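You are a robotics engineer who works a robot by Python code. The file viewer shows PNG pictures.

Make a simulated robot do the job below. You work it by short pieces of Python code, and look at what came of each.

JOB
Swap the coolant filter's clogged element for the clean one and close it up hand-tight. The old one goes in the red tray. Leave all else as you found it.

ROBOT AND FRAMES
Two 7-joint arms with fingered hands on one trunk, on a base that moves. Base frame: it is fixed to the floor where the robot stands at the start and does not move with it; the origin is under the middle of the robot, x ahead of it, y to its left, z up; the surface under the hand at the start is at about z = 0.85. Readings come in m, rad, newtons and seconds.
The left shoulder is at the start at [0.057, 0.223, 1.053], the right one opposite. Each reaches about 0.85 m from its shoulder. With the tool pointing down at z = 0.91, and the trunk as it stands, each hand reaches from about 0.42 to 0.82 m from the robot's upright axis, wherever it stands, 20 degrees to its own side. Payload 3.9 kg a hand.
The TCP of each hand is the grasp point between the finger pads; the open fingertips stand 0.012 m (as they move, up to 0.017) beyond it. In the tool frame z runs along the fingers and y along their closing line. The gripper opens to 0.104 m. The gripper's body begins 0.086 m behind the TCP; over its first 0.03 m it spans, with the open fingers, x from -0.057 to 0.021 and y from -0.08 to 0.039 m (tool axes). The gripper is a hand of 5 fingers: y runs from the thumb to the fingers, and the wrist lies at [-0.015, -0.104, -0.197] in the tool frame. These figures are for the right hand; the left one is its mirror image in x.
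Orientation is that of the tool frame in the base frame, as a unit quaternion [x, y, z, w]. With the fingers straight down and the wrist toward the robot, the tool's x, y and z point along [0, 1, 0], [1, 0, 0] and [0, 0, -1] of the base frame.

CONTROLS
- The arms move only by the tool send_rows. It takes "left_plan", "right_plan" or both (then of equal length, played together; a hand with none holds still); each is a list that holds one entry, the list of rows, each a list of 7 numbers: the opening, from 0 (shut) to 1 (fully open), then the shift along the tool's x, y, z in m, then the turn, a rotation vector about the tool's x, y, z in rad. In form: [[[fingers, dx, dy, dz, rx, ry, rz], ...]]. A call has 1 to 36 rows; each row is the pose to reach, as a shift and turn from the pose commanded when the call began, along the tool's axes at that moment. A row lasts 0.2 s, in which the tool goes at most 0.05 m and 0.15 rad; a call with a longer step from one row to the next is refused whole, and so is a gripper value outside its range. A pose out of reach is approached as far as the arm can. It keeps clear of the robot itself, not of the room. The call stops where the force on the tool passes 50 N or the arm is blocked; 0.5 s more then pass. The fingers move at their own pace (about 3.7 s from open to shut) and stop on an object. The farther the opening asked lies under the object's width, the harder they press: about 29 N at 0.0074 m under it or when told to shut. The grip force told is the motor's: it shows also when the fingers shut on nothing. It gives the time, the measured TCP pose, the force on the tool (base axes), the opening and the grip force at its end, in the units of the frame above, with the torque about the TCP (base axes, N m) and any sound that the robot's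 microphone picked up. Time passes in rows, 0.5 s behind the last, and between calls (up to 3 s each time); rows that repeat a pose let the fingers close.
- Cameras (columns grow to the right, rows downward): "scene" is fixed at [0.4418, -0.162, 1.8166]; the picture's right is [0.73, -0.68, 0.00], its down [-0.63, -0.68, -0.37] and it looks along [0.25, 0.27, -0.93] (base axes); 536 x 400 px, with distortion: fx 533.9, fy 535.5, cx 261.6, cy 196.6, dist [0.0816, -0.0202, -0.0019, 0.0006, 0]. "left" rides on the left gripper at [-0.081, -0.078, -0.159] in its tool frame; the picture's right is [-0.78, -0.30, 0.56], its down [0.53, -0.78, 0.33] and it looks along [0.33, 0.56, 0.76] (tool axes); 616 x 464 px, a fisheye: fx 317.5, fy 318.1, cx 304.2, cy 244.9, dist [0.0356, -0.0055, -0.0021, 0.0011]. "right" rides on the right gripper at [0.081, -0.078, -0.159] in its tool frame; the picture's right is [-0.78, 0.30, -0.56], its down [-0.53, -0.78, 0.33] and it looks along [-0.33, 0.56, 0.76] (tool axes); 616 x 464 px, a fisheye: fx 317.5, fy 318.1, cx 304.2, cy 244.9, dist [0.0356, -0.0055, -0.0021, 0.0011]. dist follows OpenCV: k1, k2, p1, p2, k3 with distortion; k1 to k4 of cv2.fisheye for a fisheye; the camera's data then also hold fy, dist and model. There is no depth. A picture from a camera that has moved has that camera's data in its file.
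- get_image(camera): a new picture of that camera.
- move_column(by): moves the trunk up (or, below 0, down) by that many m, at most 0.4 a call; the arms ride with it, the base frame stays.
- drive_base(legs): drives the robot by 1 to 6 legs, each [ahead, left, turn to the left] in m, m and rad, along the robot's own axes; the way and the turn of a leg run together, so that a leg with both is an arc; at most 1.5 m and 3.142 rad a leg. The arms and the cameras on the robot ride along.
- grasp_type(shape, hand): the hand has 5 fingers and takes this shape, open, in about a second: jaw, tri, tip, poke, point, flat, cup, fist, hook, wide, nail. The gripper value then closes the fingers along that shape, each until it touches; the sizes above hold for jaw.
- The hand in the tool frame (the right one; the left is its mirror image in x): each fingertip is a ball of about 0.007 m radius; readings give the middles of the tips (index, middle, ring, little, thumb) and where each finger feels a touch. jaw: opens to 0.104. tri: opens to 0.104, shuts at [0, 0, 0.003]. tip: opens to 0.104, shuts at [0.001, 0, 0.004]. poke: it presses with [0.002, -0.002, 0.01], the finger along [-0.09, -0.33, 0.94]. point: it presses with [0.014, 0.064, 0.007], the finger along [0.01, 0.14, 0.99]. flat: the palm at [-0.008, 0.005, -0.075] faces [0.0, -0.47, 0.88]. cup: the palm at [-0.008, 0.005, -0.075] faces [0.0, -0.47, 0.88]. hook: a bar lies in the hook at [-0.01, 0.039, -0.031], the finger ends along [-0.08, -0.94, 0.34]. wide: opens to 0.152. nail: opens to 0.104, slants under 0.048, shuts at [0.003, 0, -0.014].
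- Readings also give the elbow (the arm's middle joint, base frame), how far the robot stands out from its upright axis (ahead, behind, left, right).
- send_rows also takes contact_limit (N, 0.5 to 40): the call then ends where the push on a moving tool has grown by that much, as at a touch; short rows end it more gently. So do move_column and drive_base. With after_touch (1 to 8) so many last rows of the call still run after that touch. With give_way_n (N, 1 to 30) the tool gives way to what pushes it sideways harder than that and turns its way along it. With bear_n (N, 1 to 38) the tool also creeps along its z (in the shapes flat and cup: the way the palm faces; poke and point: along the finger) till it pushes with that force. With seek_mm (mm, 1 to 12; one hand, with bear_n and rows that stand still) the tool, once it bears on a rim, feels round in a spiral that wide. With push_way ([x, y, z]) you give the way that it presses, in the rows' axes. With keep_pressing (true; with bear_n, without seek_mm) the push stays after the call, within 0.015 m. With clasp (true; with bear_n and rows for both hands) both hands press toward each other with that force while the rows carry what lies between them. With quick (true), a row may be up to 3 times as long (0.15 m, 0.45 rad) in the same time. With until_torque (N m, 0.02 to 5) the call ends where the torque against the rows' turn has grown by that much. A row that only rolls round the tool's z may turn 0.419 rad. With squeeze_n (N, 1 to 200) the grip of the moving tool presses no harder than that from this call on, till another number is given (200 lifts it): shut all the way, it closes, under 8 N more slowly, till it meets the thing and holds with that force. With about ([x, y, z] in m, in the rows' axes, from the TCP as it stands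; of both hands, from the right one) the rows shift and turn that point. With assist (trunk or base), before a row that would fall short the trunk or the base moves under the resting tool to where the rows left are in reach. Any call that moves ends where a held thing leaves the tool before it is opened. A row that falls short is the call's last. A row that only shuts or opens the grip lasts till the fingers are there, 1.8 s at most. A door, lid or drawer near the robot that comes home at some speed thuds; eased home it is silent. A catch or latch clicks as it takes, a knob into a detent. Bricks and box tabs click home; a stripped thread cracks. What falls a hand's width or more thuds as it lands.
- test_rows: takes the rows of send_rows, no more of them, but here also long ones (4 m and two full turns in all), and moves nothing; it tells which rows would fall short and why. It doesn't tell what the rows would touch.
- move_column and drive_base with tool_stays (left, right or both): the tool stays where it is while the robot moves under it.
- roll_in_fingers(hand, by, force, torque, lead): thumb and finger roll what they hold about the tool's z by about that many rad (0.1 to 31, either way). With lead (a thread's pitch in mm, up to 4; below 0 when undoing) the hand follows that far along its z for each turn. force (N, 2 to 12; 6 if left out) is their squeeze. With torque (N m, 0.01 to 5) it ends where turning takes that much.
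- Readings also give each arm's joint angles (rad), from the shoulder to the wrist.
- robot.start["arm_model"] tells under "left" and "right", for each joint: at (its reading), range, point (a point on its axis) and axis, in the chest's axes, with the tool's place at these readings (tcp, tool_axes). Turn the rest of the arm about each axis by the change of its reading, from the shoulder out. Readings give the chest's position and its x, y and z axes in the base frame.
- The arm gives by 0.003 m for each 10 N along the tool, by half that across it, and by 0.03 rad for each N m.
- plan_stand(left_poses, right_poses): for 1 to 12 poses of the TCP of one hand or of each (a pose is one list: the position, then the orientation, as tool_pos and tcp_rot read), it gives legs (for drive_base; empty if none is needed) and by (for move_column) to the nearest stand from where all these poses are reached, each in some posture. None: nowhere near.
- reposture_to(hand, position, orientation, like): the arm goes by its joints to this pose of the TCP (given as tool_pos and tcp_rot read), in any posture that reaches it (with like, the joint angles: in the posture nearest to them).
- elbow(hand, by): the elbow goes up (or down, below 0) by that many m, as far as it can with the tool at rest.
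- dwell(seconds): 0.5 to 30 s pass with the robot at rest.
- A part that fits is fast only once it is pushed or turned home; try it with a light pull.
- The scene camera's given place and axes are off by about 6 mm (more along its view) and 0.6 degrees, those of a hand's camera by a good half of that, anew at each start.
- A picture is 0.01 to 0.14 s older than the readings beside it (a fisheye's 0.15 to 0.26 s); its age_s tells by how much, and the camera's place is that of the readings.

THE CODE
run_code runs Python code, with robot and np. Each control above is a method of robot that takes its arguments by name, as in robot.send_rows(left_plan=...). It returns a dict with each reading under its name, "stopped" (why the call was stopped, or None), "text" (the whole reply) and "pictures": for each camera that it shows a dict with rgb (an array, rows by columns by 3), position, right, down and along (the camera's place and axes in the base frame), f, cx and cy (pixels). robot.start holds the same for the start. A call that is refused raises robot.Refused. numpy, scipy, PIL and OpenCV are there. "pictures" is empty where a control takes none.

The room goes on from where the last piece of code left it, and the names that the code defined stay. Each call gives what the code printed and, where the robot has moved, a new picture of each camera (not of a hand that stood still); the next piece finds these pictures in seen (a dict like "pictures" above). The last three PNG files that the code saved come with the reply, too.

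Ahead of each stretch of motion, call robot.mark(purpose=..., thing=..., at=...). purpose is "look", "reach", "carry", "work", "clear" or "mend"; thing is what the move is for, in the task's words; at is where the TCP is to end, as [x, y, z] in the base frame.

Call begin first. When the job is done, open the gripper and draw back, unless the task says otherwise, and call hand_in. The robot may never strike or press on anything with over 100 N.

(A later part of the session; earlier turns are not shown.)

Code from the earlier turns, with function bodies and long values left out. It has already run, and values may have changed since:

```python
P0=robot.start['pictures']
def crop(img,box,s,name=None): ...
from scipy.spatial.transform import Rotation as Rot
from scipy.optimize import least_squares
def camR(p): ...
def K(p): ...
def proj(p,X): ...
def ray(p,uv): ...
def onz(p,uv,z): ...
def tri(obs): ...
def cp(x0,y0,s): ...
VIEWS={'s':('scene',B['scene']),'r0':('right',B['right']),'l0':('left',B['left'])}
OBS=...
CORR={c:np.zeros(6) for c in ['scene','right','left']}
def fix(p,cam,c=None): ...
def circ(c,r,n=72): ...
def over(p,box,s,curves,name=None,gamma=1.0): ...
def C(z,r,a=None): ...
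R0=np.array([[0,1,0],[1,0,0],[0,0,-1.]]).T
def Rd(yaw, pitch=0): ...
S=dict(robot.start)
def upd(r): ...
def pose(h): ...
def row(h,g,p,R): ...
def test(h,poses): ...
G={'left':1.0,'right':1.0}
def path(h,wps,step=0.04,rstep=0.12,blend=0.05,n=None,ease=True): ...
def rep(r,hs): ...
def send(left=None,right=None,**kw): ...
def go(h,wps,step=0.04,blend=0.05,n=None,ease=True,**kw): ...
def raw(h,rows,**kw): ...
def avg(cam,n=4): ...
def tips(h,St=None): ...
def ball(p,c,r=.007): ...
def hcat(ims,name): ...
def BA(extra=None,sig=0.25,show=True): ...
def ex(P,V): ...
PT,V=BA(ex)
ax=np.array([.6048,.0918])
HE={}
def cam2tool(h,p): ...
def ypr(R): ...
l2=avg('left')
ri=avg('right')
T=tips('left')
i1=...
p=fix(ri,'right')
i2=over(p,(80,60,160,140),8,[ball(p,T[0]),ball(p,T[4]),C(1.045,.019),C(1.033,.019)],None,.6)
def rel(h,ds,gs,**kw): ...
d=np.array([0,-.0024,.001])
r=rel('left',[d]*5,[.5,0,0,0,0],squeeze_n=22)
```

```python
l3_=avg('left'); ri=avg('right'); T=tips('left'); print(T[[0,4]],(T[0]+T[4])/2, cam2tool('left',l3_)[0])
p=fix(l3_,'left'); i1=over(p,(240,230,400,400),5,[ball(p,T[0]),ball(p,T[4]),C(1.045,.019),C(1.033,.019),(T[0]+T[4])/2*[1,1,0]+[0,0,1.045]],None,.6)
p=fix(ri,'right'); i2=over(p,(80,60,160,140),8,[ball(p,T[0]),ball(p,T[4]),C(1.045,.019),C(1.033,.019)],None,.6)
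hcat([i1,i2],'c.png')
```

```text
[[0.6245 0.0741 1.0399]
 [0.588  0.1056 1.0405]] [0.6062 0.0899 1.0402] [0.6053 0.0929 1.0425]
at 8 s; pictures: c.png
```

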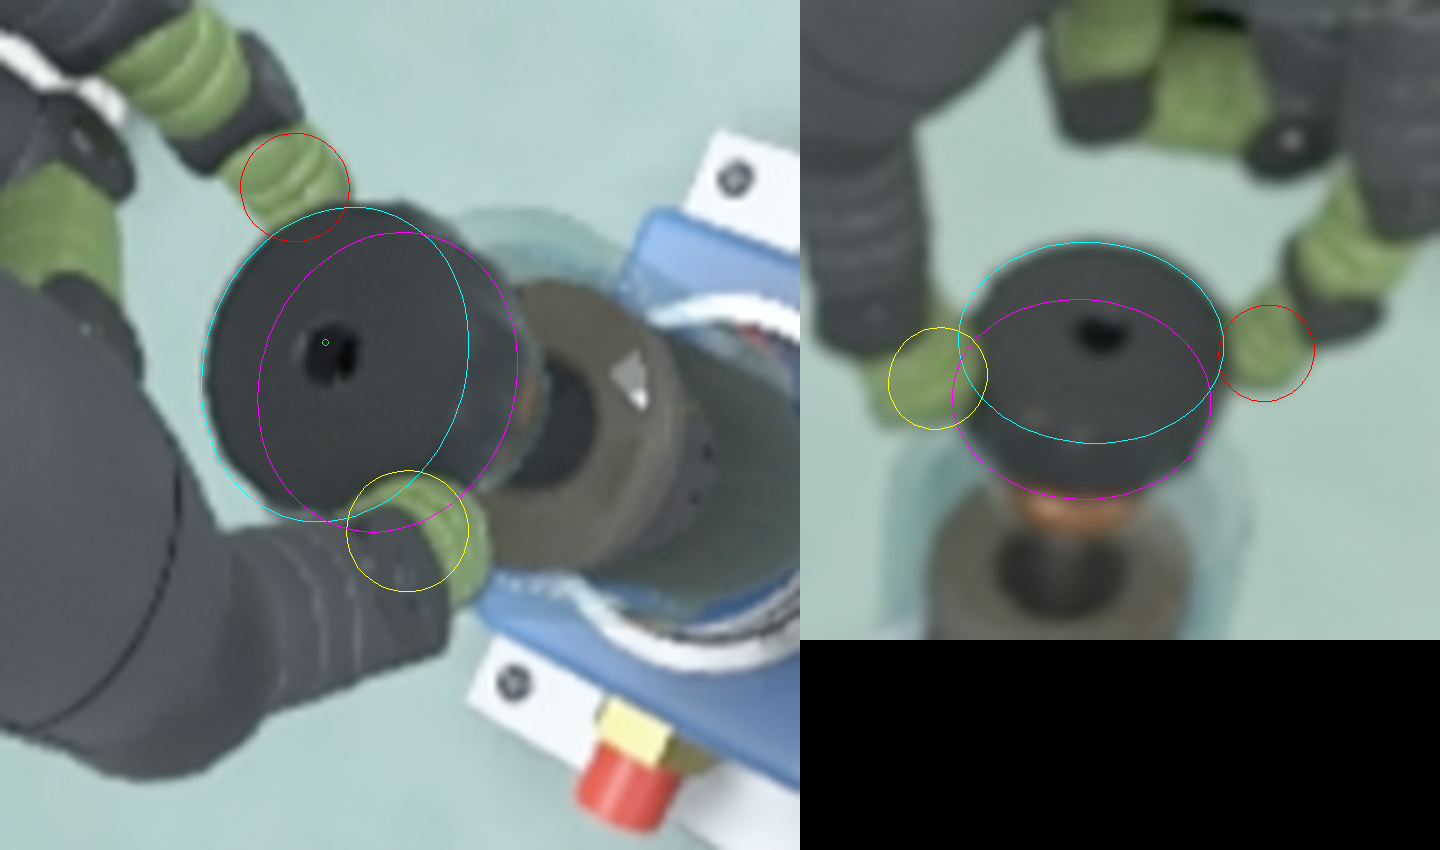

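```python
robot.mark(purpose='work',thing='filter knob',at=[0.6055,0.092,1.043])
KN0=l3_; tq=[]
for i in range(6):
    r=raw('left',[[0,0,0,0,0,0,-.07]],about=[-.003,.001,0])
    tq.append(r['left_torque'][2]); print(r['left_fingertips'][0],r['left_fingertips'][4])
    if i>=2 and abs(tq[-1])<0.6*max(np.abs(tq)): break
print(tq)
l4=avg('left')
hcat([over(KN0,(260,250,380,370),6,[],None,.5),over(l4,(260,250,380,370),6,[],None,.5)],'c.png')
```

```text
t 8.6 stopped: None
left [0.6056 0.0914 1.0433] ypr [-36.15   0.05   0.15] F [4.0, -2.3, -0.1] T [0.03, 0.02, -0.04] gap 0.0322 grip 21.6
   left_touch : [[0.0006, 0.0217, 0.0043], None, None, None, [-0.0021, -0.0184, 0.0028]]
   left joints allow a turn about the tool's z of : [1.222, -2.269]
[0.0014, 0.0259, 0.004] [-0.0025, -0.0228, 0.0035]
t 9.2 stopped: None
left [0.6046 0.0918 1.0436] ypr [-32.1   0.    0. ] F [2.5, -2.0, 0.4] T [0.0, 0.04, -0.04] gap 0.0321 grip 22.2
   left_touch : [[0.001, 0.0224, 0.004], None, None, None, [-0.0011, -0.0178, 0.0029]]
   left joints allow a turn about the tool's z of : [1.396, -2.094]
[0.0014, 0.0259, 0.004] [-0.0007, -0.0233, 0.0032]
t 9.7 stopped: None
left [0.6045 0.0915 1.0436] ypr [-28.15   0.     0.  ] F [2.7, -0.4, -0.7] T [0.03, 0.03, 0.0] gap 0.0321 grip 21.9
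   left_touch : [[0.0009, 0.0217, 0.0045], None, None, None, [-0.001, -0.0181, 0.0026]]
   left joints allow a turn about the tool's z of : [1.396, -2.094]
[0.0014, 0.0259, 0.004] [-0.0007, -0.0233, 0.0032]
[-0.04, -0.04, 0.0]
at 10 s; pictures: scene, left, c.png
```

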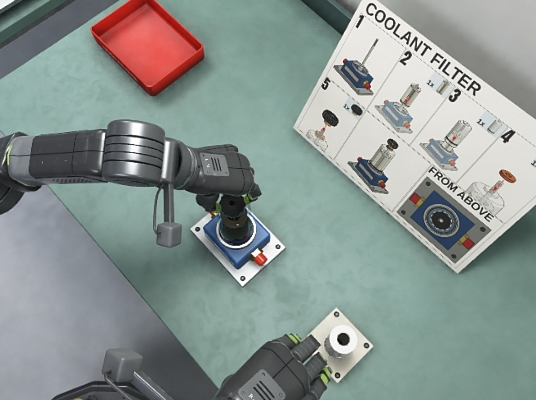

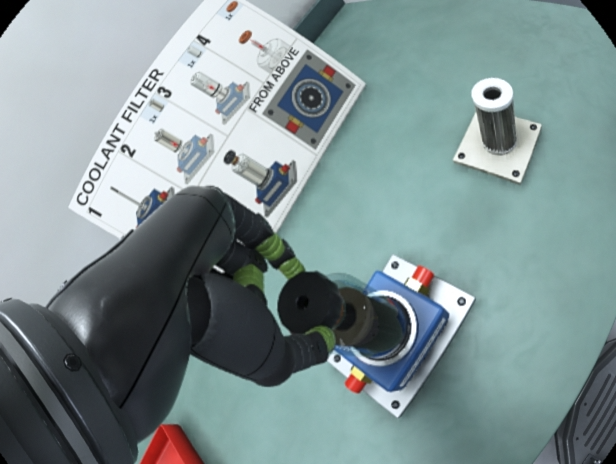

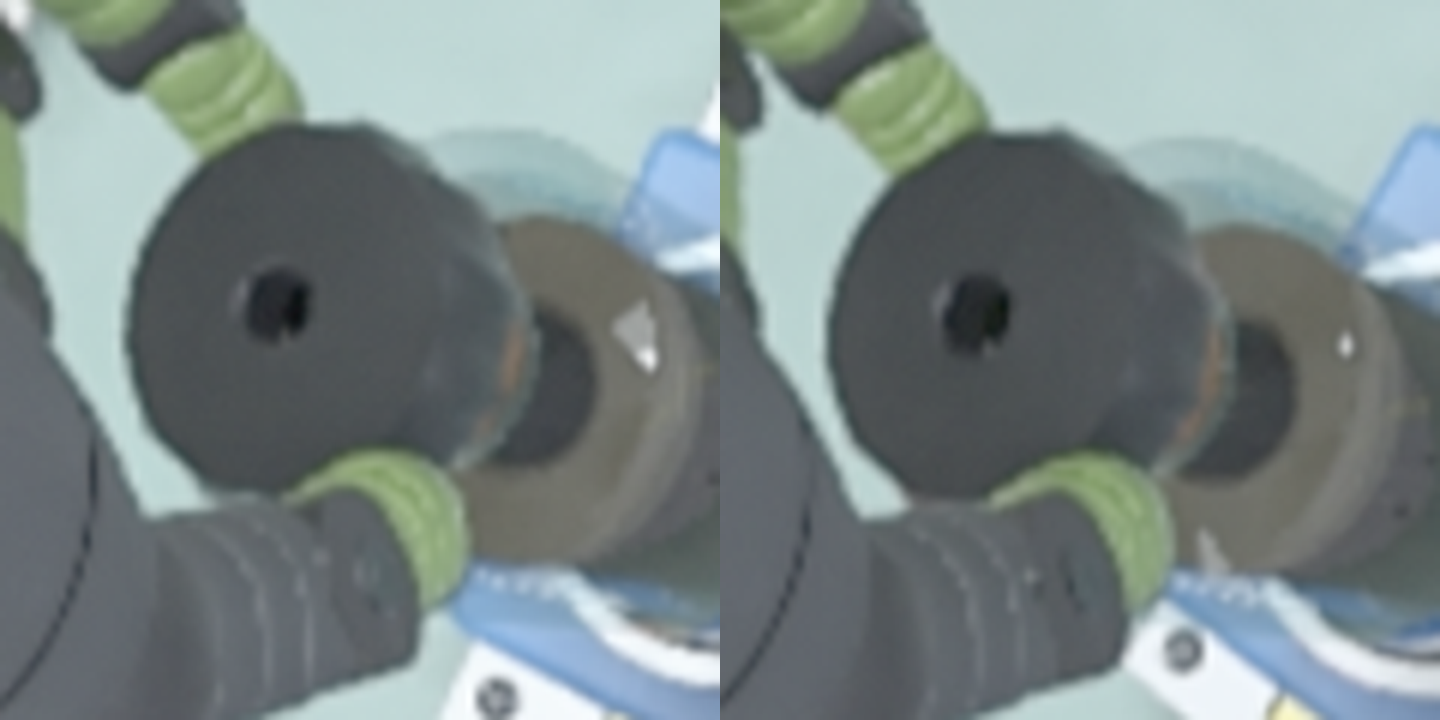

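```python
ri_a=avg('right')
r=upd(robot.roll_in_fingers(hand='left',by=-6.3,force=8,lead=-1.25)); rep(r,['left']); print(r['text'].split('\n')[0], r['left_fingertips'])
l5=avg('left'); ri=avg('right')
hcat([over(l5,(260,250,380,370),5,[],None,.5),over(ri_a,(90,70,150,140),8,[],None,.6),over(ri,(90,70,150,140),8,[],None,.6)],'c.png')
```

```text
t 48.0 stopped: None
left [0.608  0.0911 1.0447] ypr [32.87  0.21  0.15] F [0.4, -0.7, 0.0] T [0.02, 0.01, 0.01] gap 0.0462 grip 0.1
   left_mean force : [0.04, 0.29, -0.29]
   right_mean force : [-0.12, -0.07, -0.22]
   fingers rolled : -6.301
   strokes : 5
time_s: 48.0 [[-0.0002, 0.0304, 0.0042], [0.0085, -0.0041, -0.0484], [0.0251, -0.0053, -0.0565], [0.036, -0.0087, -0.0615], [0.0004, -0.0321, 0.0033]]
at 48 s; pictures: scene, left, c.png
```

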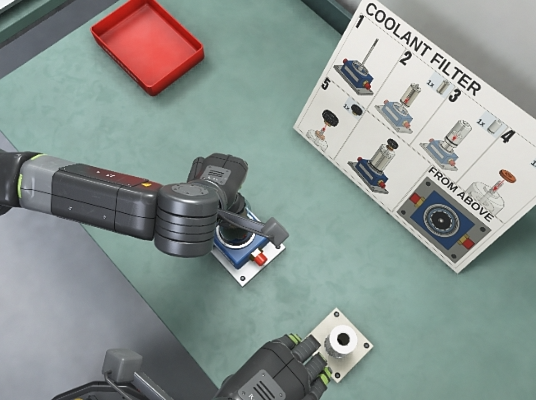

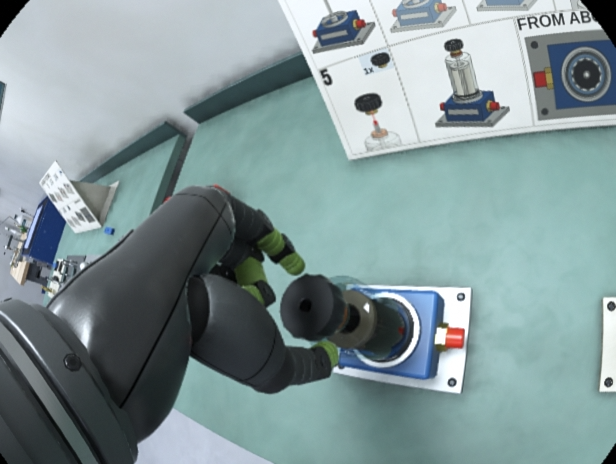

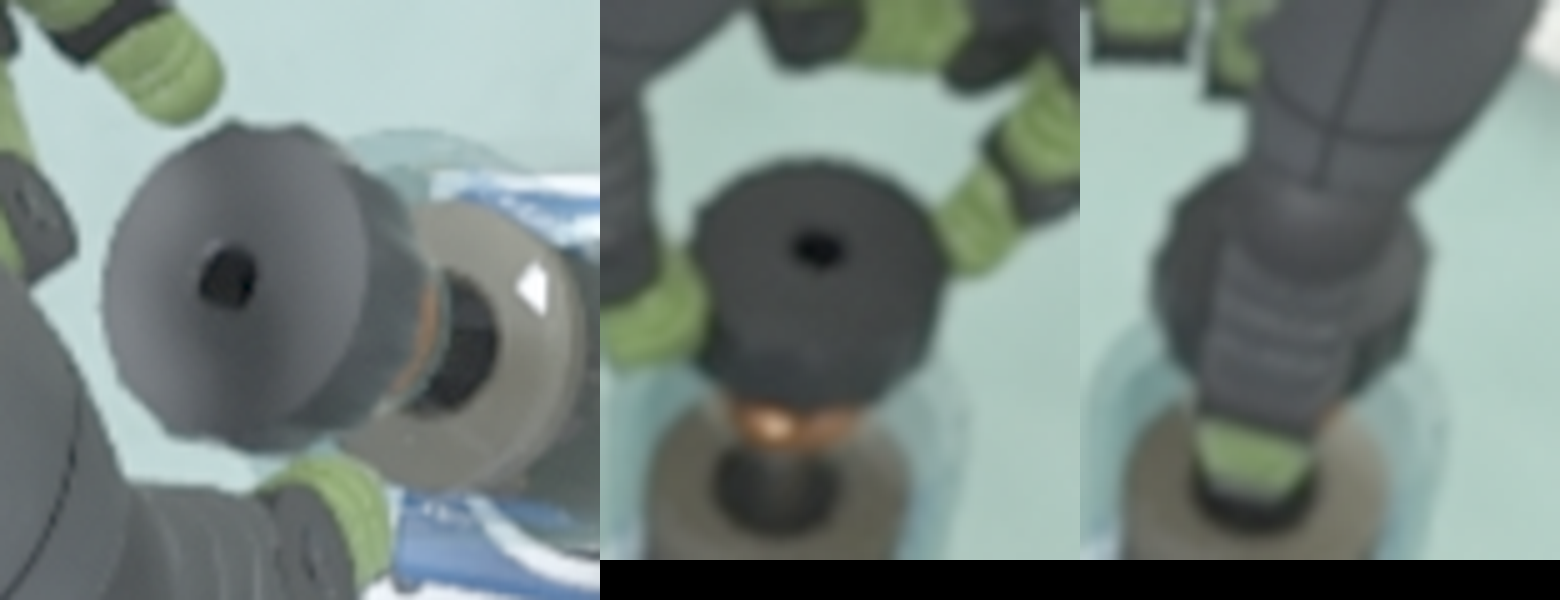

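```python
from scipy import ndimage as ndi
def samp(img,uv): 
    return ndi.map_coordinates(img,[uv[...,1],uv[...,0]],order=1,mode='nearest')
def gray(p): return np.asarray(p['rgb'],float).mean(2)
def blob(p,X,rad,n=[0,0,1.],search=4,sgn=1):
    """find the image shift of a dark disc of radius rad at X"""
    n=np.array(n,float);a=np.cross(n,[0,1,0]);a/=np.linalg.norm(a);b=np.cross(n,a)
    t=np.linspace(0,2*np.pi,32,endpoint=False)[:,None]
    c=proj(p,X)[0]; e=proj(p,X+rad*(a*np.cos(t)+b*np.sin(t))); u=(e-c);u/=np.linalg.norm(u,axis=1,keepdims=True)
    g=ndi.gaussian_filter(gray(p),.6)
    d=np.stack(np.meshgrid(*[np.arange(-search,search+.01,.1)]*2),-1).reshape(-1,1,2)
    df=sgn*(samp(g,e+u*.9+d)-samp(g,e-u*.9+d)); sc=np.sqrt(np.clip(df,0,None)).mean(1); i=sc.argmax()
    return c+d[i,0],d[i,0],df[i].mean(),df[i].min()
ncard=np.cross(PT['a1']-PT['a2'],PT['a4']-PT['a2']);ncard/=np.linalg.norm(ncard)
def addview(name,cam,pic,thr=8):
    VIEWS[name]=(cam,pic); p=fix(pic,cam); out=[]
    for k in ['fNL','fNR','fFR','fFL','sFL','sNR','sNL','a1','a2','a3','a4']:
        c=proj(p,PT[k])[0]; H,W=pic['rgb'].shape[:2]
        if not(8<c[0]<W-8 and 8<c[1]<H-8): continue
        uv,d,m,mn=blob(p,PT[k],.004,ncard if k[0]=='a' else [0,0,1.])
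        if mn>thr and np.abs(d).max()<3.9: OBS[k][name]=uv; out.append((k,np.round(d,1).tolist()))
    print(name,out)
for nme,pic in [('l3',l3_),('l4',l4),('l5',l5)]: addview(nme,'left',pic)
OBS['knob']['l3']=cp(260,250,6)(275,304); OBS['knob']['l4']=cp(260,250,6)(973-720,313)
PT,V=BA(ex)
uv=cp(260,250,5)(226,275)
for z in [1.044,1.045,1.046,1.047]: print(onz(V['l5'],uv,z))
ax=PT['knob'][:2].copy(); zk=PT['knob'][2]
over(V['l5'],(260,250,400,380),8,[C(zk,.0185),C(zk,.004),C(zk-.013,.0195)],'c.png',.6)
crop(l5['rgb'],(320,20,520,160),6,'b.png')
```

```text
l3 [('fNL', [0.3, -1.3]), ('fNR', [-0.3, -1.1]), ('fFR', [-0.1, -0.7]), ('fFL', [0.2, -0.8]), ('sFL', [-0.4, -0.8]), ('sNR', [-0.7, -0.8]), ('sNL', [-0.7, -0.8]), ('a1', [-0.2, -0.4]), ('a2', [-0.3, -0.3]), ('a3', [-0.4, 0.0]), ('a4', [-0.5, -0.5])]
l4 [('fNL', [2.4, -1.6]), ('fFL', [0.6, 1.7])]
l5 [('fNR', [1.0, -0.1]), ('fFR', [0.9, -0.1]), ('sNL', [0.6, 0.1]), ('a1', [0.9, 0.8]), ('a2', [0.5, 0.5])]
cost 151.2326091068759 120
[[-0.0015 -0.     -0.0039  0.0034  0.0037  0.0015]
 [ 0.002  -0.0017 -0.0006  0.0034 -0.0014  0.0016]
 [ 0.0011  0.0008  0.0039  0.0004 -0.0023  0.0021]]
[[-0.     -0.     -0.      0.0003  0.0003  0.0001]
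 [ 0.0001 -0.0001 -0.      0.0009 -0.0003  0.0004]
 [ 0.     -0.      0.0001  0.0015 -0.0004  0.0028]
 [-0.0001 -0.0006  0.0001  0.001  -0.0001  0.0013]
 [-0.0004 -0.0002 -0.0003  0.0017 -0.0011 -0.0002]
 [ 0.0007  0.0011  0.0003 -0.0037  0.001  -0.006 ]
 [-0.0001 -0.0002 -0.0001 -0.0003  0.      0.0027]]
fNL [0.5616 0.1546 0.8615] [0.0007 0.0007 0.0021]
fNR [0.562  0.0272 0.8615] [0.0007 0.0007 0.0021]
fFR [0.6497 0.0275 0.8616] [0.0008 0.0007 0.0021]
knob [0.6059 0.0912 1.044 ] [0.0007 0.0006 0.0018]
cNL [0.5508 0.1654 0.8601] [0.0008 0.0007 0.0022]
cNR [0.5511 0.0165 0.8601] [0.0008 0.0007 0.0022]
sFL [ 0.6422 -0.1325  0.8588] [0.0009 0.001  0.0022]
sNR [ 0.5705 -0.2044  0.8588] [0.0009 0.0011 0.0022]
sNL [ 0.5702 -0.1325  0.8588] [0.0008 0.0009 0.0022]
el [ 0.6048 -0.1696  0.9418] [0.0009 0.001  0.0021]
cardBL [0.847  0.1912 0.8558] [0.0014 0.001  0.0024]
cardBR [ 0.8567 -0.2288  0.8559] [0.0015 0.0014 0.0024]
a1 [ 0.9048 -0.0839  0.9461] [0.0015 0.0012 0.0022]
a2 [ 0.8639 -0.0847  0.8775] [0.0014 0.0011 0.0023]
a3 [ 0.9076 -0.201   0.9467] [0.0015 0.0014 0.0022]
a4 [ 0.8674 -0.2019  0.8771] [0.0015 0.0014 0.0024]
a5 [ 0.8866 -0.1433  0.9115] [0.0015 0.0013 0.0023]
fFL [0.6494 0.1557 0.8616] [0.0008 0.0007 0.0021]
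[0.6058 0.092  1.044 ]
[0.6057 0.0913 1.045 ]
[0.6055 0.0906 1.046 ]
[0.6054 0.0899 1.047 ]
at 48 s; pictures: c.png, b.png
```

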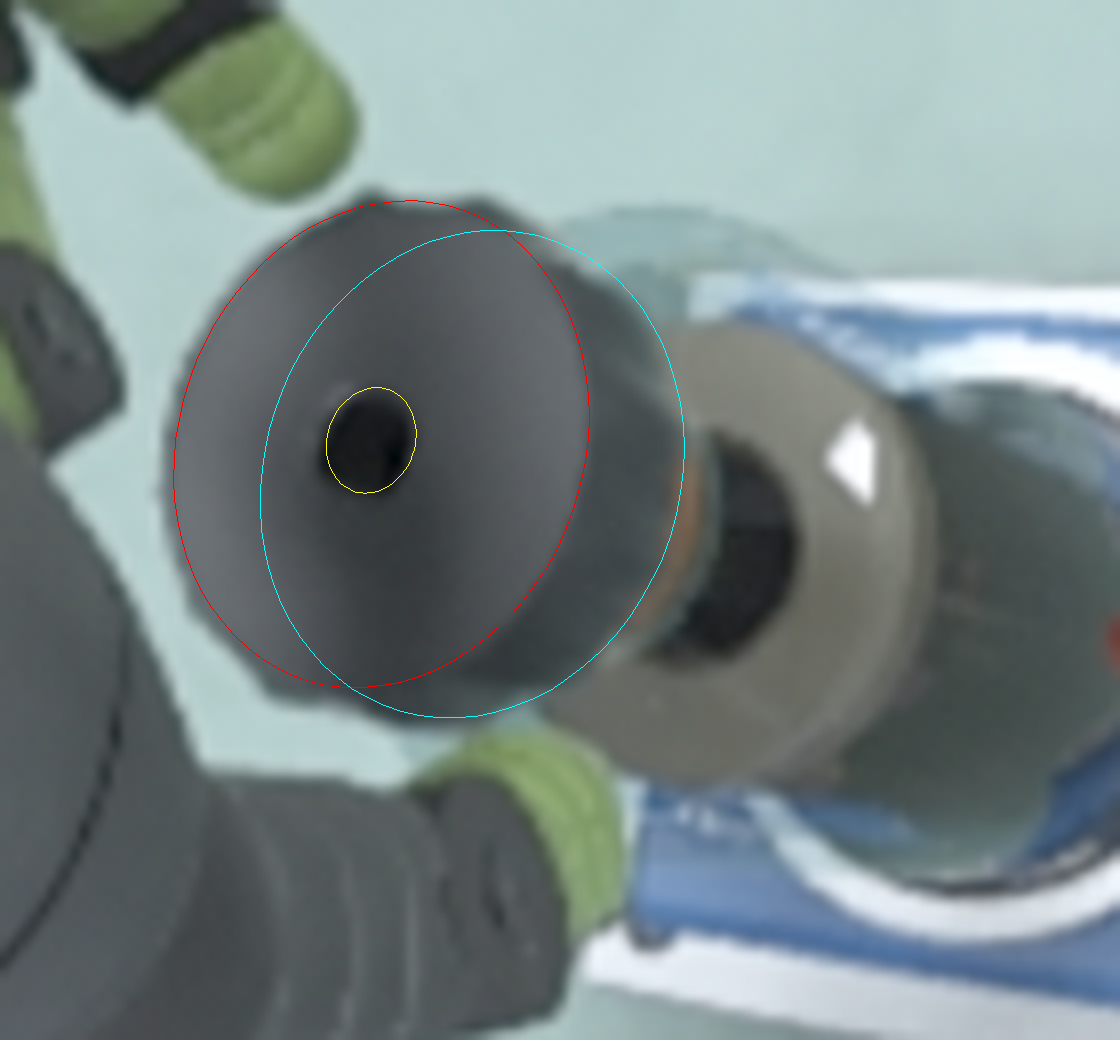

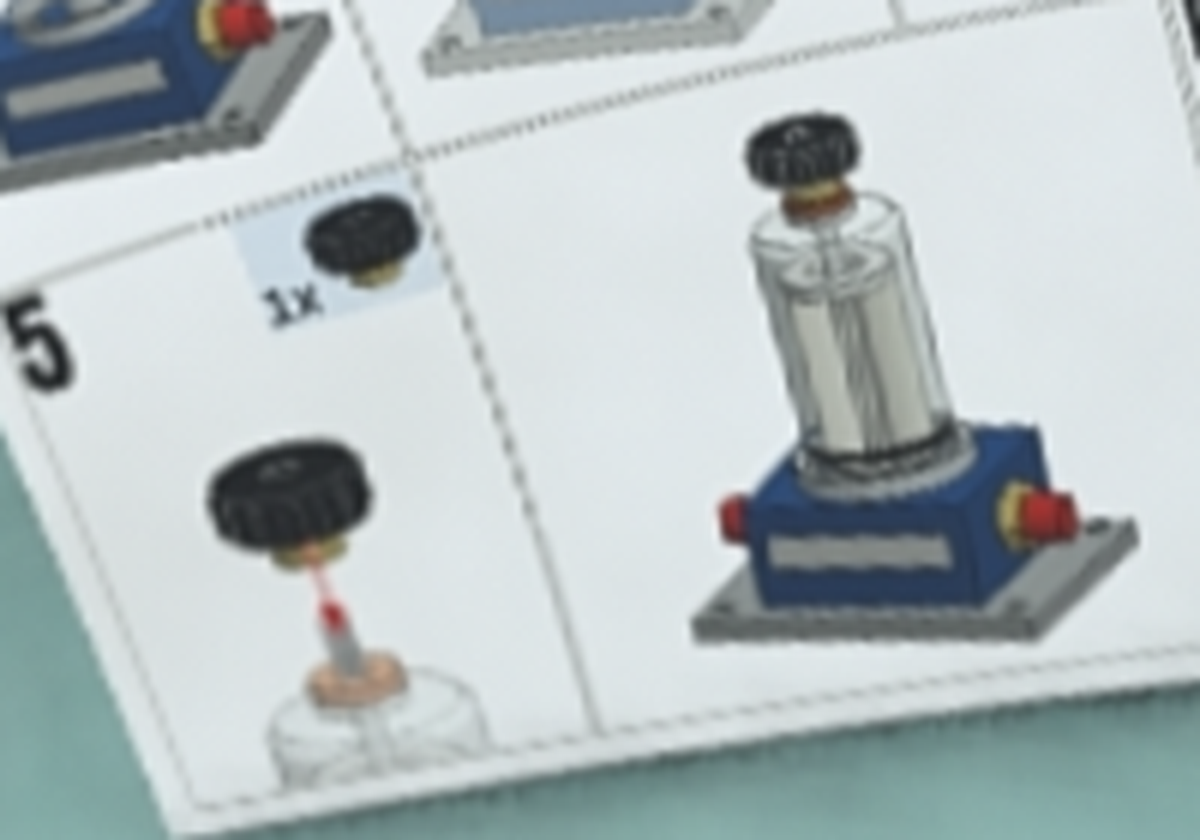

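```python
for k in OBS: OBS[k].pop('l4',None)
VIEWS.pop('l4')
PT,V=BA(ex,show=False); print(PT['knob'],PT['el'],PT['fNR'],PT['cardBL'])
ax=PT['knob'][:2].copy(); zk=PT['knob'][2]
r=upd(robot.roll_in_fingers(hand='left',by=-22,force=8,lead=-1.25)); rep(r,['left']); print(r['left_fingertips'])
l6=avg('left'); ri=avg('right')
hcat([over(fix(l6,'left'),(260,250,380,370),6,[C(zk+.0056,.0185)],None,.5),over(fix(ri,'right'),(80,60,160,140),8,[C(zk+.0056,.0185)],None,.6)],'c.png')
```

```text
cost 45.025824570863165 114
[[-0.0012  0.0009 -0.0037  0.0025  0.004   0.    ]
 [ 0.0018 -0.0014 -0.0005  0.0036 -0.0011  0.0003]
 [ 0.0009  0.0003  0.0039  0.0013 -0.0028  0.0019]]
[[-0.      0.     -0.      0.0002  0.0003  0.    ]
 [ 0.0001 -0.0001 -0.      0.0009 -0.0003  0.0001]
 [ 0.0001  0.0001  0.0002  0.0002  0.0001  0.0014]
 [ 0.0001 -0.0003  0.0002  0.0002  0.0001 -0.0002]
 [-0.0001  0.0002 -0.0002  0.0007 -0.0009 -0.0017]
 [-0.0001 -0.0001 -0.0001 -0.0007 -0.      0.0011]]
[0.6059 0.0912 1.0437] [ 0.6044 -0.1694  0.9417] [0.5619 0.0274 0.8616] [0.8471 0.1911 0.8558]
t 110.3 stopped: None
left [0.6069 0.0915 1.0462] ypr [72.17 -0.32  0.17] F [0.7, -0.4, 0.3] T [0.0, -0.01, -0.03] gap 0.0437 grip 0.1
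   left_mean force : [-0.19, 0.39, -0.16]
   right_mean force : [0.04, -0.02, -0.15]
   fingers rolled : -10.123
   strokes : 7
[[0.0, 0.0287, 0.0039], [0.0081, -0.0037, -0.0491], [0.0249, -0.0063, -0.0603], [0.0373, -0.0083, -0.0659], [0.0003, -0.0303, 0.0037]]
at 110 s; pictures: scene, left, c.png
```

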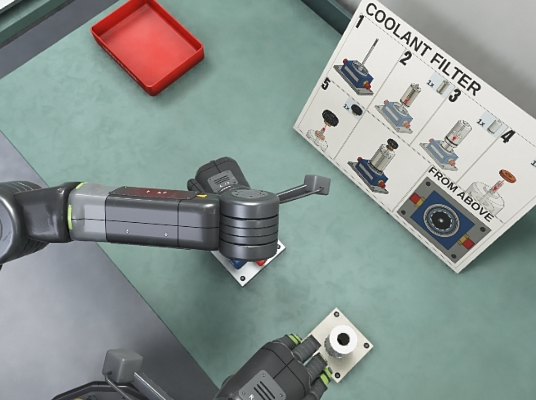

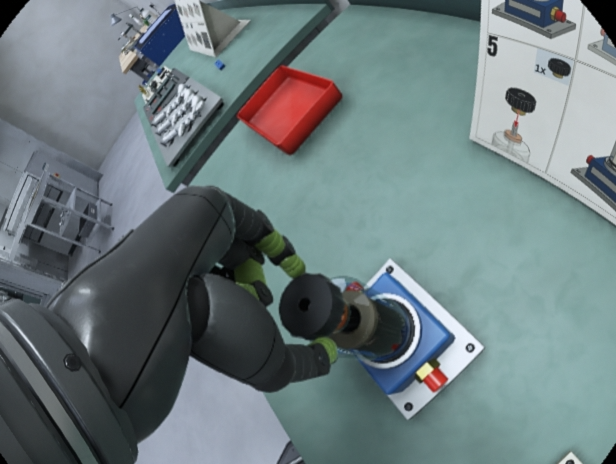

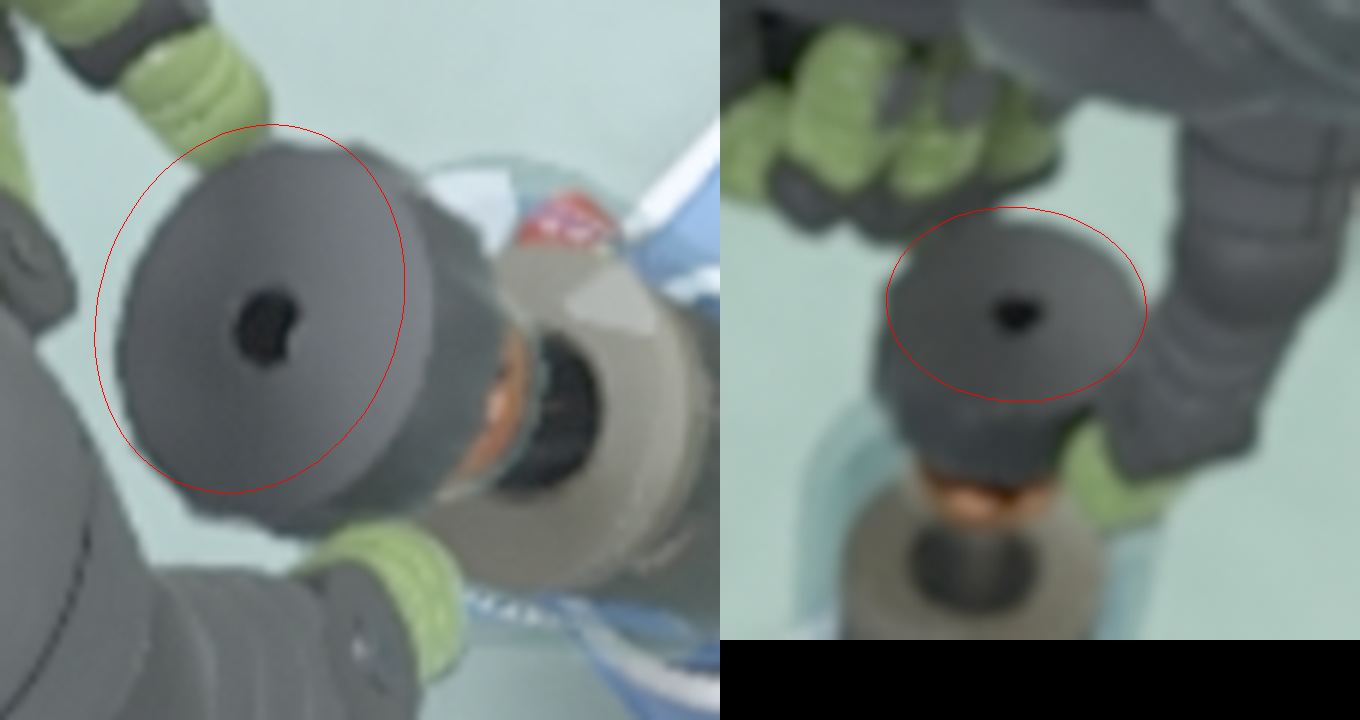

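```python
def fitview(pic,cam,thr=8,search=5):
    """refine a single view's pose on known screws"""
    p=fix(pic,cam); X=[];U=[]
    for k in ['fNL','fNR','fFR','fFL','sFL','sNR','sNL','a1','a2','a3','a4']:
        c=proj(p,PT[k])[0]; H,W=pic['rgb'].shape[:2]
        if not(8<c[0]<W-8 and 8<c[1]<H-8): continue
        uv,d,m,mn=blob(p,PT[k],.004,ncard if k[0]=='a' else [0,0,1.],search=search)
        if mn>thr and np.abs(d).max()<search-.1: X.append(PT[k]);U.append(uv)
    if not X: print('no refs'); return p
    pv=np.array([.0007]*3+[.003]*3)
    s=least_squares(lambda d:np.r_[d/pv,((proj(fix(pic,cam,CORR[cam]+d),np.array(X))-np.array(U))/.25).ravel()],np.zeros(6),x_scale=1e-3)
    print('refs',len(X),s.x,round(2*s.cost,1)); return fix(pic,cam,CORR[cam]+s.x)
def onaxis(p,uv,a=None):
    a=ax if a is None else a
    v=ray(p,uv); t=(a-p['position'][:2])@v[:2]/(v[:2]@v[:2]); return p['position']+t*v
def knobz(pic):
    p=fitview(pic,'left'); uv,d,m,mn=blob(p,np.r_[ax,pose('left')[0][2]],.0038,search=8); X=onaxis(p,uv); print('knob',X,X[2]-zk,uv); return p,X
addview('l6','left',l6); knobz(l6)
tot=16.4
r=upd(robot.roll_in_fingers(hand='left',by=-22,force=8,lead=-1.25)); rep(r,['left']); print(r['left_fingertips']); tot-=r['fingers rolled']
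l7=avg('left'); ri=avg('right'); p,X=knobz(l7)
hcat([over(p,(260,250,380,370),6,[C(X[2],.0185)],None,.5),over(fix(ri,'right'),(80,60,160,140),8,[C(X[2],.0185)],None,.6)],'c.png')
```

```text
l6 [('fNR', [1.2, 1.5]), ('fFR', [1.3, 1.8]), ('fFL', [1.1, 1.6])]
refs 3 [-0.0004 -0.0006  0.0002 -0.0033  0.0025  0.0003] 4.1
knob [0.6056 0.0911 1.0464] 0.002735528603322157 [303.7925 303.9191]
t 173.7 stopped: it has come off its thread and is still held
left [0.6074 0.0901 1.0522] ypr [72.05 -0.36 -0.06] F [-0.5, -0.1, 0.3] T [0.0, 0.01, -0.04] gap 0.0369 grip 8.1
   left_touch : [[-0.0006, 0.0196, 0.0048], None, None, None, [-0.0019, -0.0202, 0.003]]
   fingers rolled : -9.425
   strokes : 7
[[-0.0007, 0.0242, 0.0034], [0.0082, -0.002, -0.0594], [0.0255, -0.0051, -0.0647], [0.0363, -0.0069, -0.0718], [0.0004, -0.027, 0.0029]]
refs 3 [-0.0003 -0.0002  0.0002 -0.002   0.002  -0.    ] 1.6
knob [0.6063 0.0914 1.0532] 0.009520339007839329 [303.5798 304.1504]
at 174 s; pictures: scene, left, c.png
```

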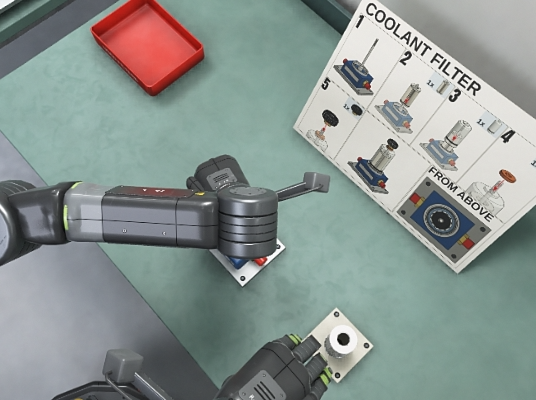

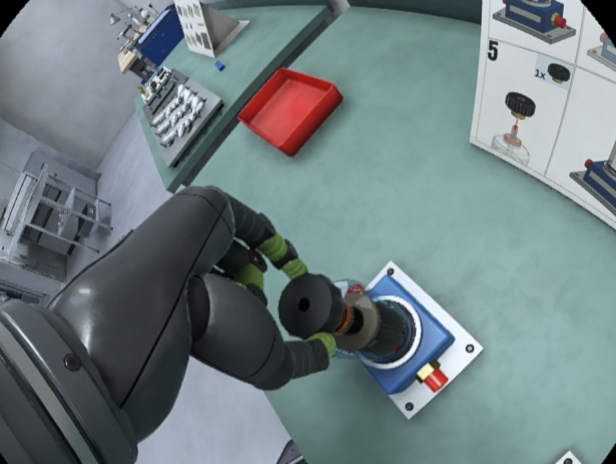

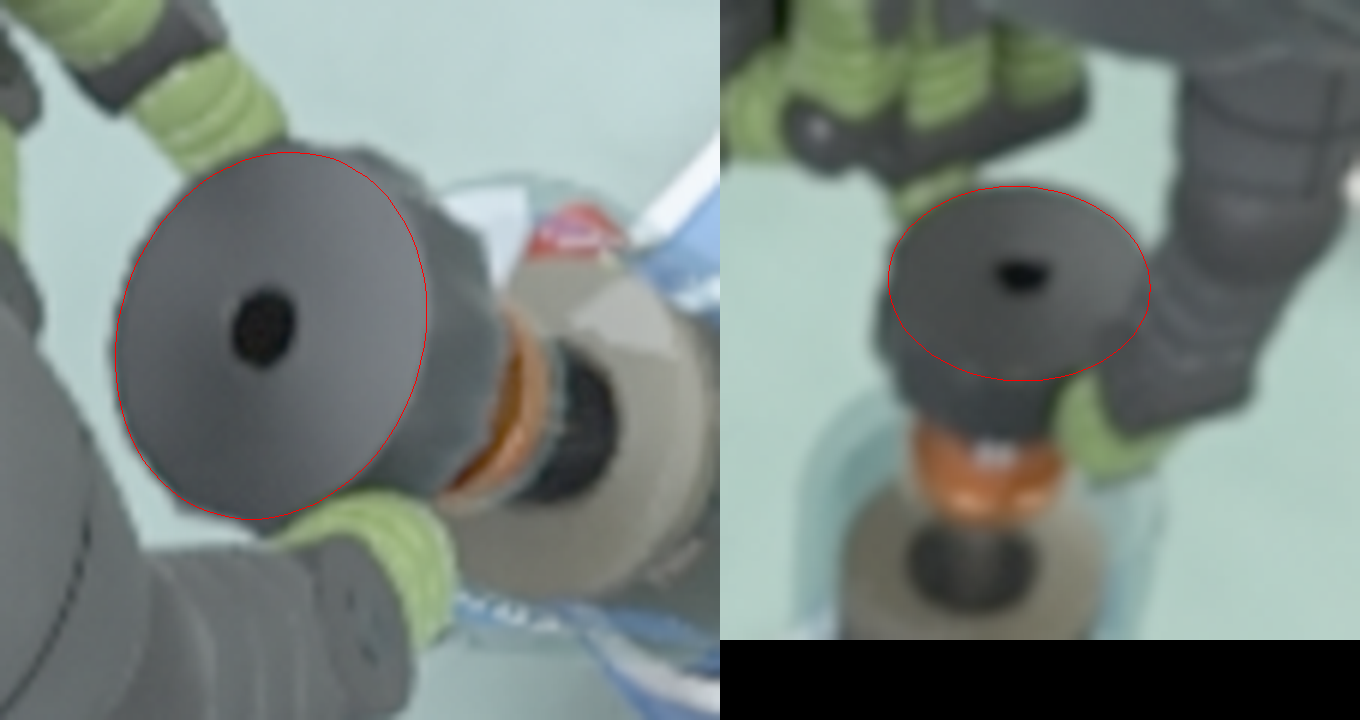

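```python
print(tot)
S7=dict(S); G['left']=0
robot.mark(purpose='carry',thing='filter knob',at=[0.57,0.29,0.876])
r=rel('left',[[0,0,z] for z in [.005,.012,.02,.03]],0,squeeze_n=10,contact_limit=8)
if not r['stopped']:
    p0,_=pose('left')
    r=go('left',[(p0+[0,0,.008],None,0),([.575,.27,1.07],Rd(15),0),([.57,.29,.95],Rd(0),0),([.57,.29,.895],Rd(0),0)],step=.035,blend=.06)
    l8=avg('left'); ri=avg('right'); sc=avg('scene')
    hcat([over(l8,(260,250,380,370),5,[],None,.5),over(fix(ri,'right'),(85,85,145,155),9,[],None,.7),over(fix(sc,'scene'),(205,180,265,250),9,[],None,.7)],'c.png')
```

```text
25.825
t 175.3 stopped: None
left [0.6072 0.0904 1.0815] ypr [72.05 -0.36 -0.06] F [1.0, 0.2, 0.3] T [-0.02, 0.0, 0.01] gap 0.0359 grip 9.6
   left_touch : [[-0.0001, 0.0202, 0.0037], None, None, None, [-0.0011, -0.0213, 0.0028]]
   left joints allow a turn about the tool's z of : [2.967, -0.175]
t 179.7 stopped: None
left [0.5723 0.2892 0.8936] ypr [ 0.16 -0.08 -0.24] F [-0.8, 0.3, -0.3] T [0.03, -0.02, 0.04] gap 0.0359 grip 9.9
   left_touch : [[-0.0001, 0.0193, 0.0044], None, None, None, [-0.0008, -0.021, 0.003]]
   left joints allow a turn about the tool's z of : [2.443, -2.793]
at 180 s; pictures: scene, left, c.png
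```

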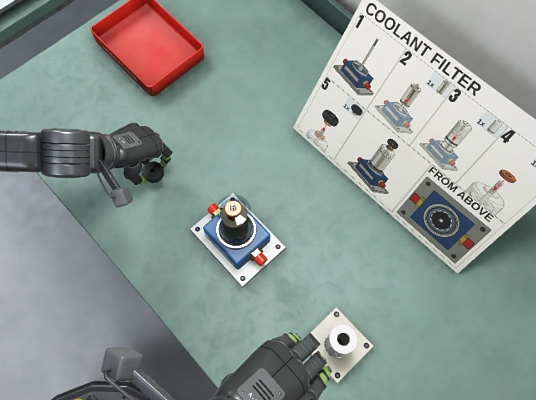

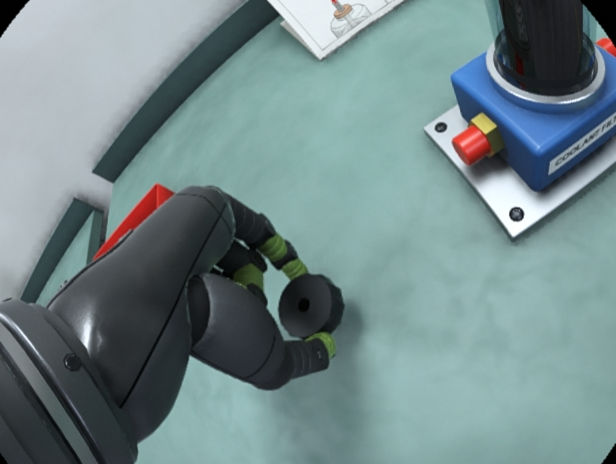

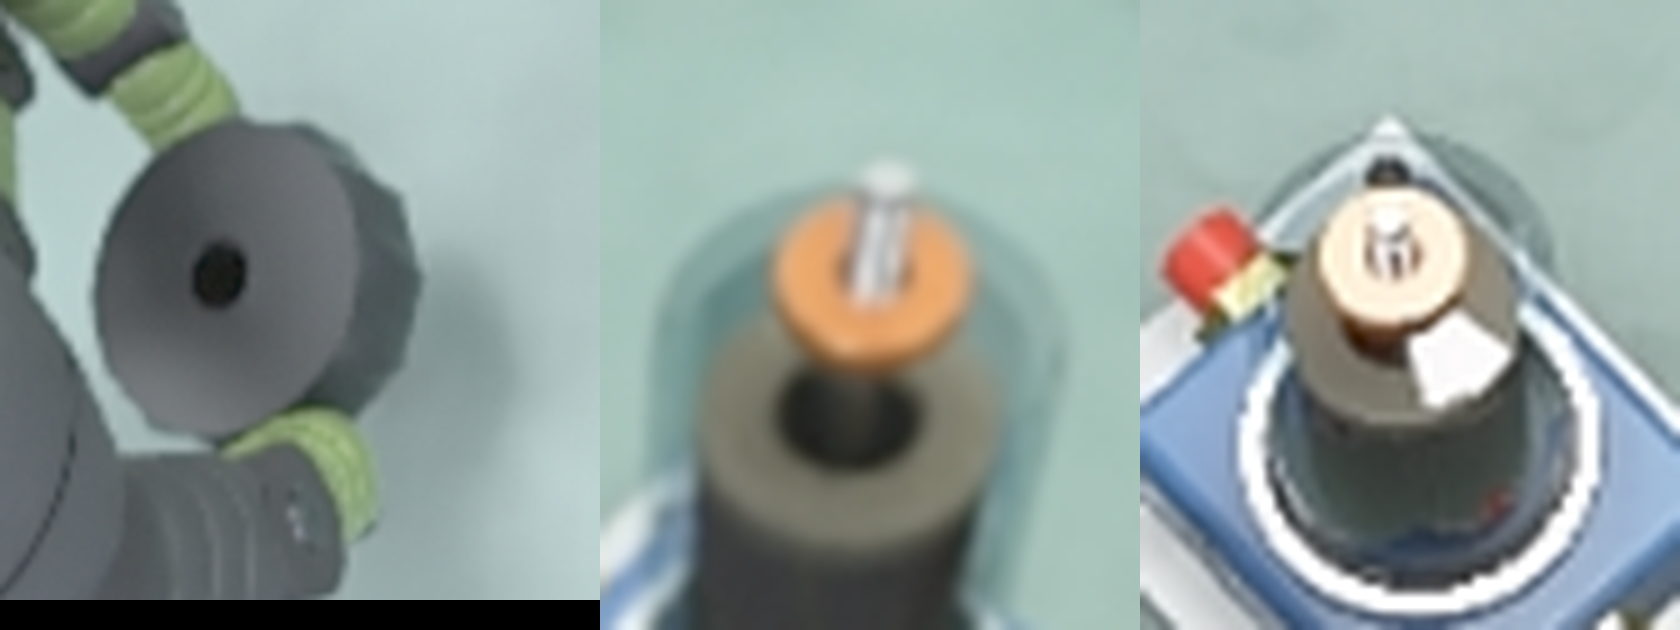

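```python
RI_W=ri; SC_W=sc
r=rel('left',[[0,0,-z] for z in [.005,.010,.013,.015,.017,.019,.021,.023,.025,.027]],0,contact_limit=2.5)
l9=avg('left')
p=fitview(RI_W,'right'); 
print('rod top',onaxis(p,cp(85,85,9)(887-600,178)),'washer top',onaxis(p,cp(85,85,9)(875-600,272)))
hcat([over(l9,(260,250,380,370),5,[],None,.5),over(p,(85,85,145,155),12,[C(1.039,.004),C(1.020,.012),C(1.020,.005),C(1.016,.023),C(1.006,.0285),C(.991,.0215)],None,.7)],'c.png')
crop(l8['rgb'],(440,0,616,130),6,'b.png')
```

```text
t 182.3 stopped: stopped in row 10 (left hand): the force on the tool changed by as much as was asked; the commanded pose now lies on the row's line, as far along as the tool got
left [0.5705 0.2893 0.8714] ypr [ 0.16  0.   -0.16] F [0.4, 0.2, 0.3] T [-0.01, 0.02, -0.01] gap 0.0365 grip 9.5
   left_touch : [[-0.0003, 0.0195, 0.0038], None, None, None, [-0.0007, -0.0212, 0.0029]]
   left joints allow a turn about the tool's z of : [2.618, -2.793]
   stopped in row 10 (left hand) : the force on the tool changed by as much as was asked; the commanded pose now lies on the row's line, as far along as the tool got
refs 10 [ 0.0005  0.0002 -0.0008  0.0012 -0.0012  0.0008] 7.6
rod top [0.606  0.0909 1.0384] washer top [0.6063 0.0905 1.0203]
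at 182 s; pictures: scene, left, c.png, b.png
```

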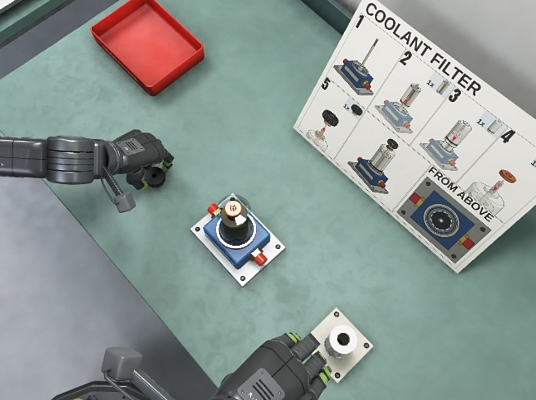

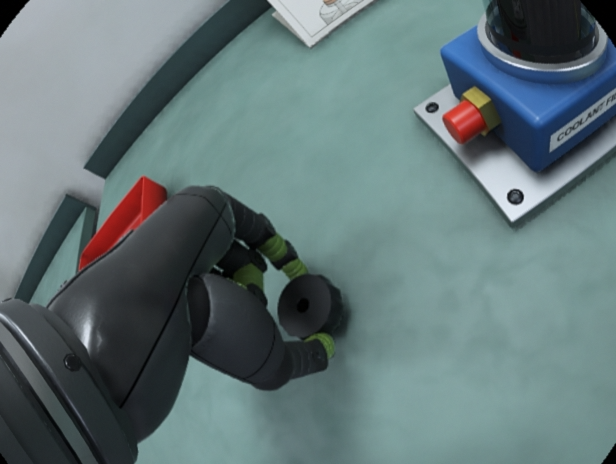

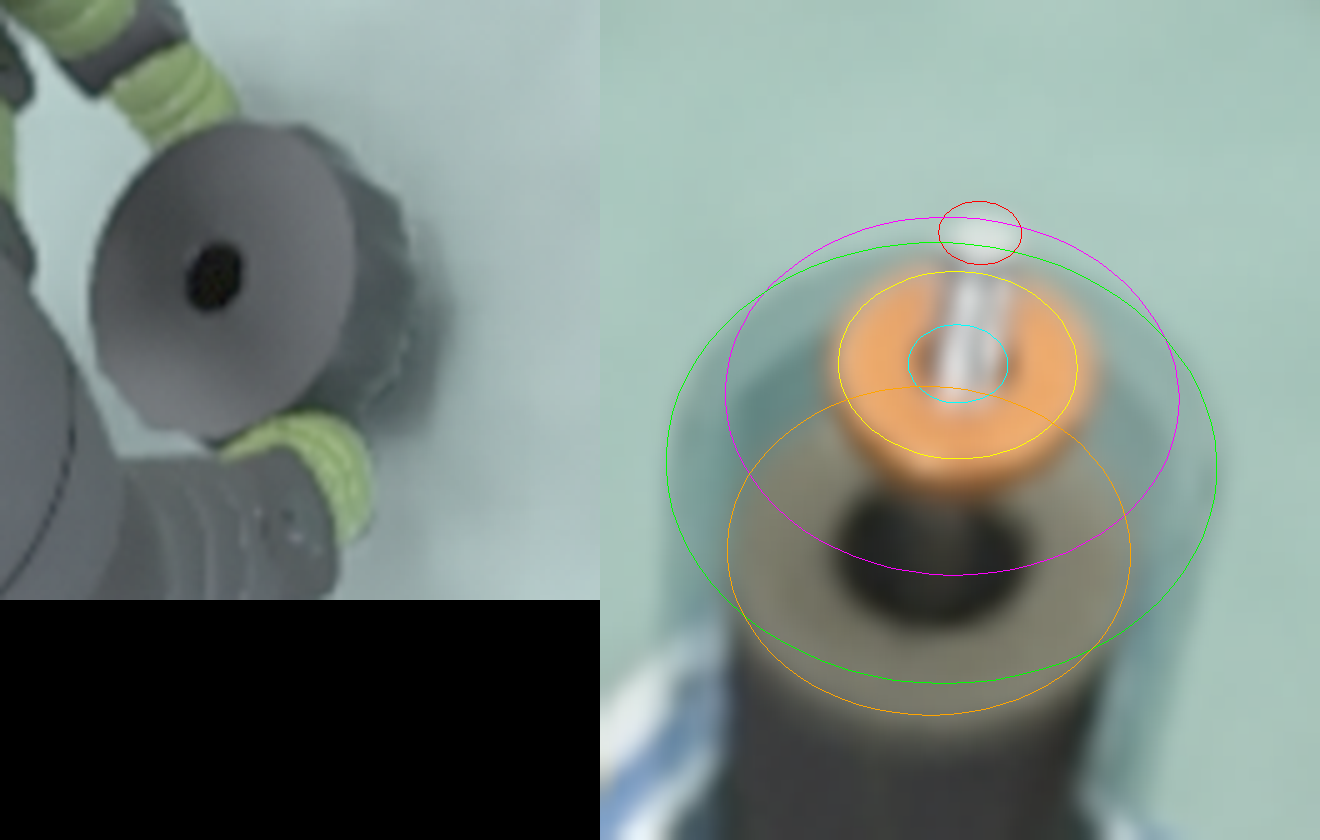

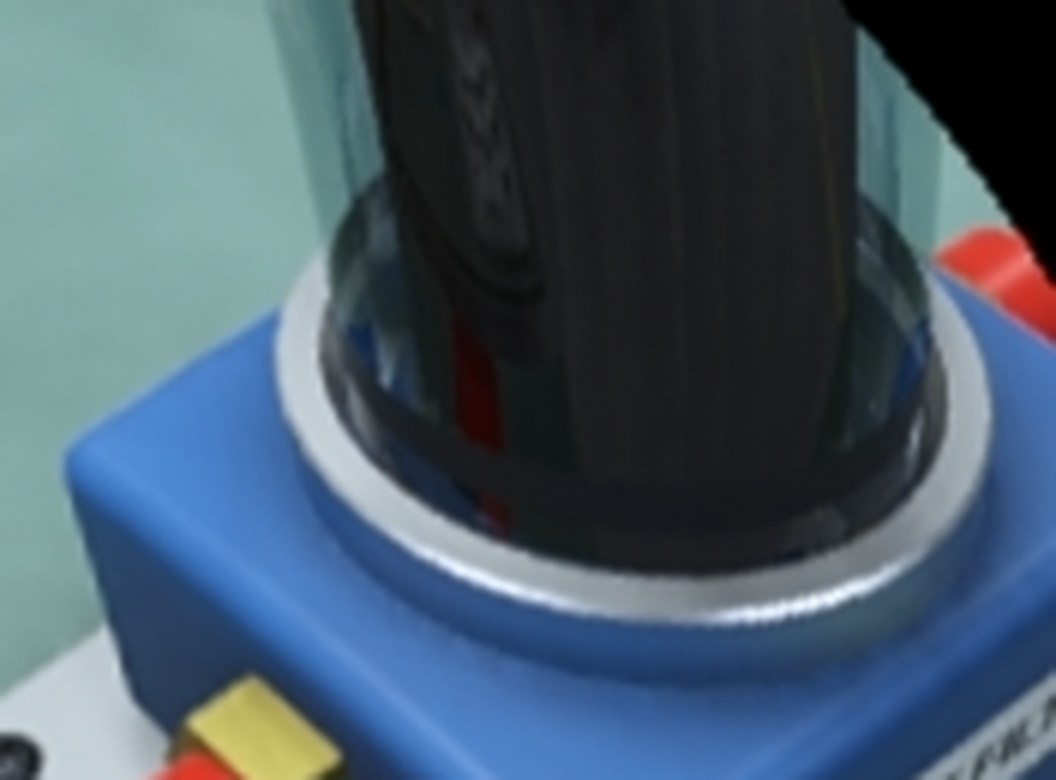

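```python
S_knob=dict(S); L9=l9
robot.mark(purpose='clear',thing='filter knob',at=[0.57,0.29,0.93])
r=rel('left',[[0,0,0],[0,0,.004],[0,0,.015],[0,0,.035],[0,0,.06]],[.55,.58,.62,.66,.7])
robot.mark(purpose='reach',thing='filter bowl',at=[0.606,0.091,0.99])
r=upd(robot.grasp_type(shape='tri',hand='right')); print(r['right_fingertips'])
print(test('right',[([.606,.091,1.07],Rd(30)),([.606,.091,.985],Rd(30)),([.606,.091,1.14],Rd(30)),([.52,-.40,1.10],Rd(-10))]))
l10=avg('left'); over(l10,(300,250,420,370),7,[],'c.png',.6)
```

```text
t 184.9 stopped: None
left [0.5696 0.2883 0.932 ] ypr [ 0.16 -0.08 -0.24] F [-0.4, 0.6, 0.2] T [0.03, 0.02, 0.01] gap 0.0717 grip 0.0
   left joints allow a turn about the tool's z of : [2.269, -2.618]
[[0.0084, 0.0585, 0.0029], [-0.0089, 0.0586, 0.0039], [-0.0248, -0.007, -0.051], [-0.0358, -0.0107, -0.0548], [0.0001, -0.0592, 0.0023]]
every row is in reach
right fingertips at the last pose, as now bent (base frame): [[0.578, -0.402, 1.098], [0.576, -0.419, 1.097], [0.508, -0.424, 1.152], [0.503, -0.434, 1.155], [0.461, -0.39, 1.098]]
at 186 s; pictures: scene, left, c.png
```

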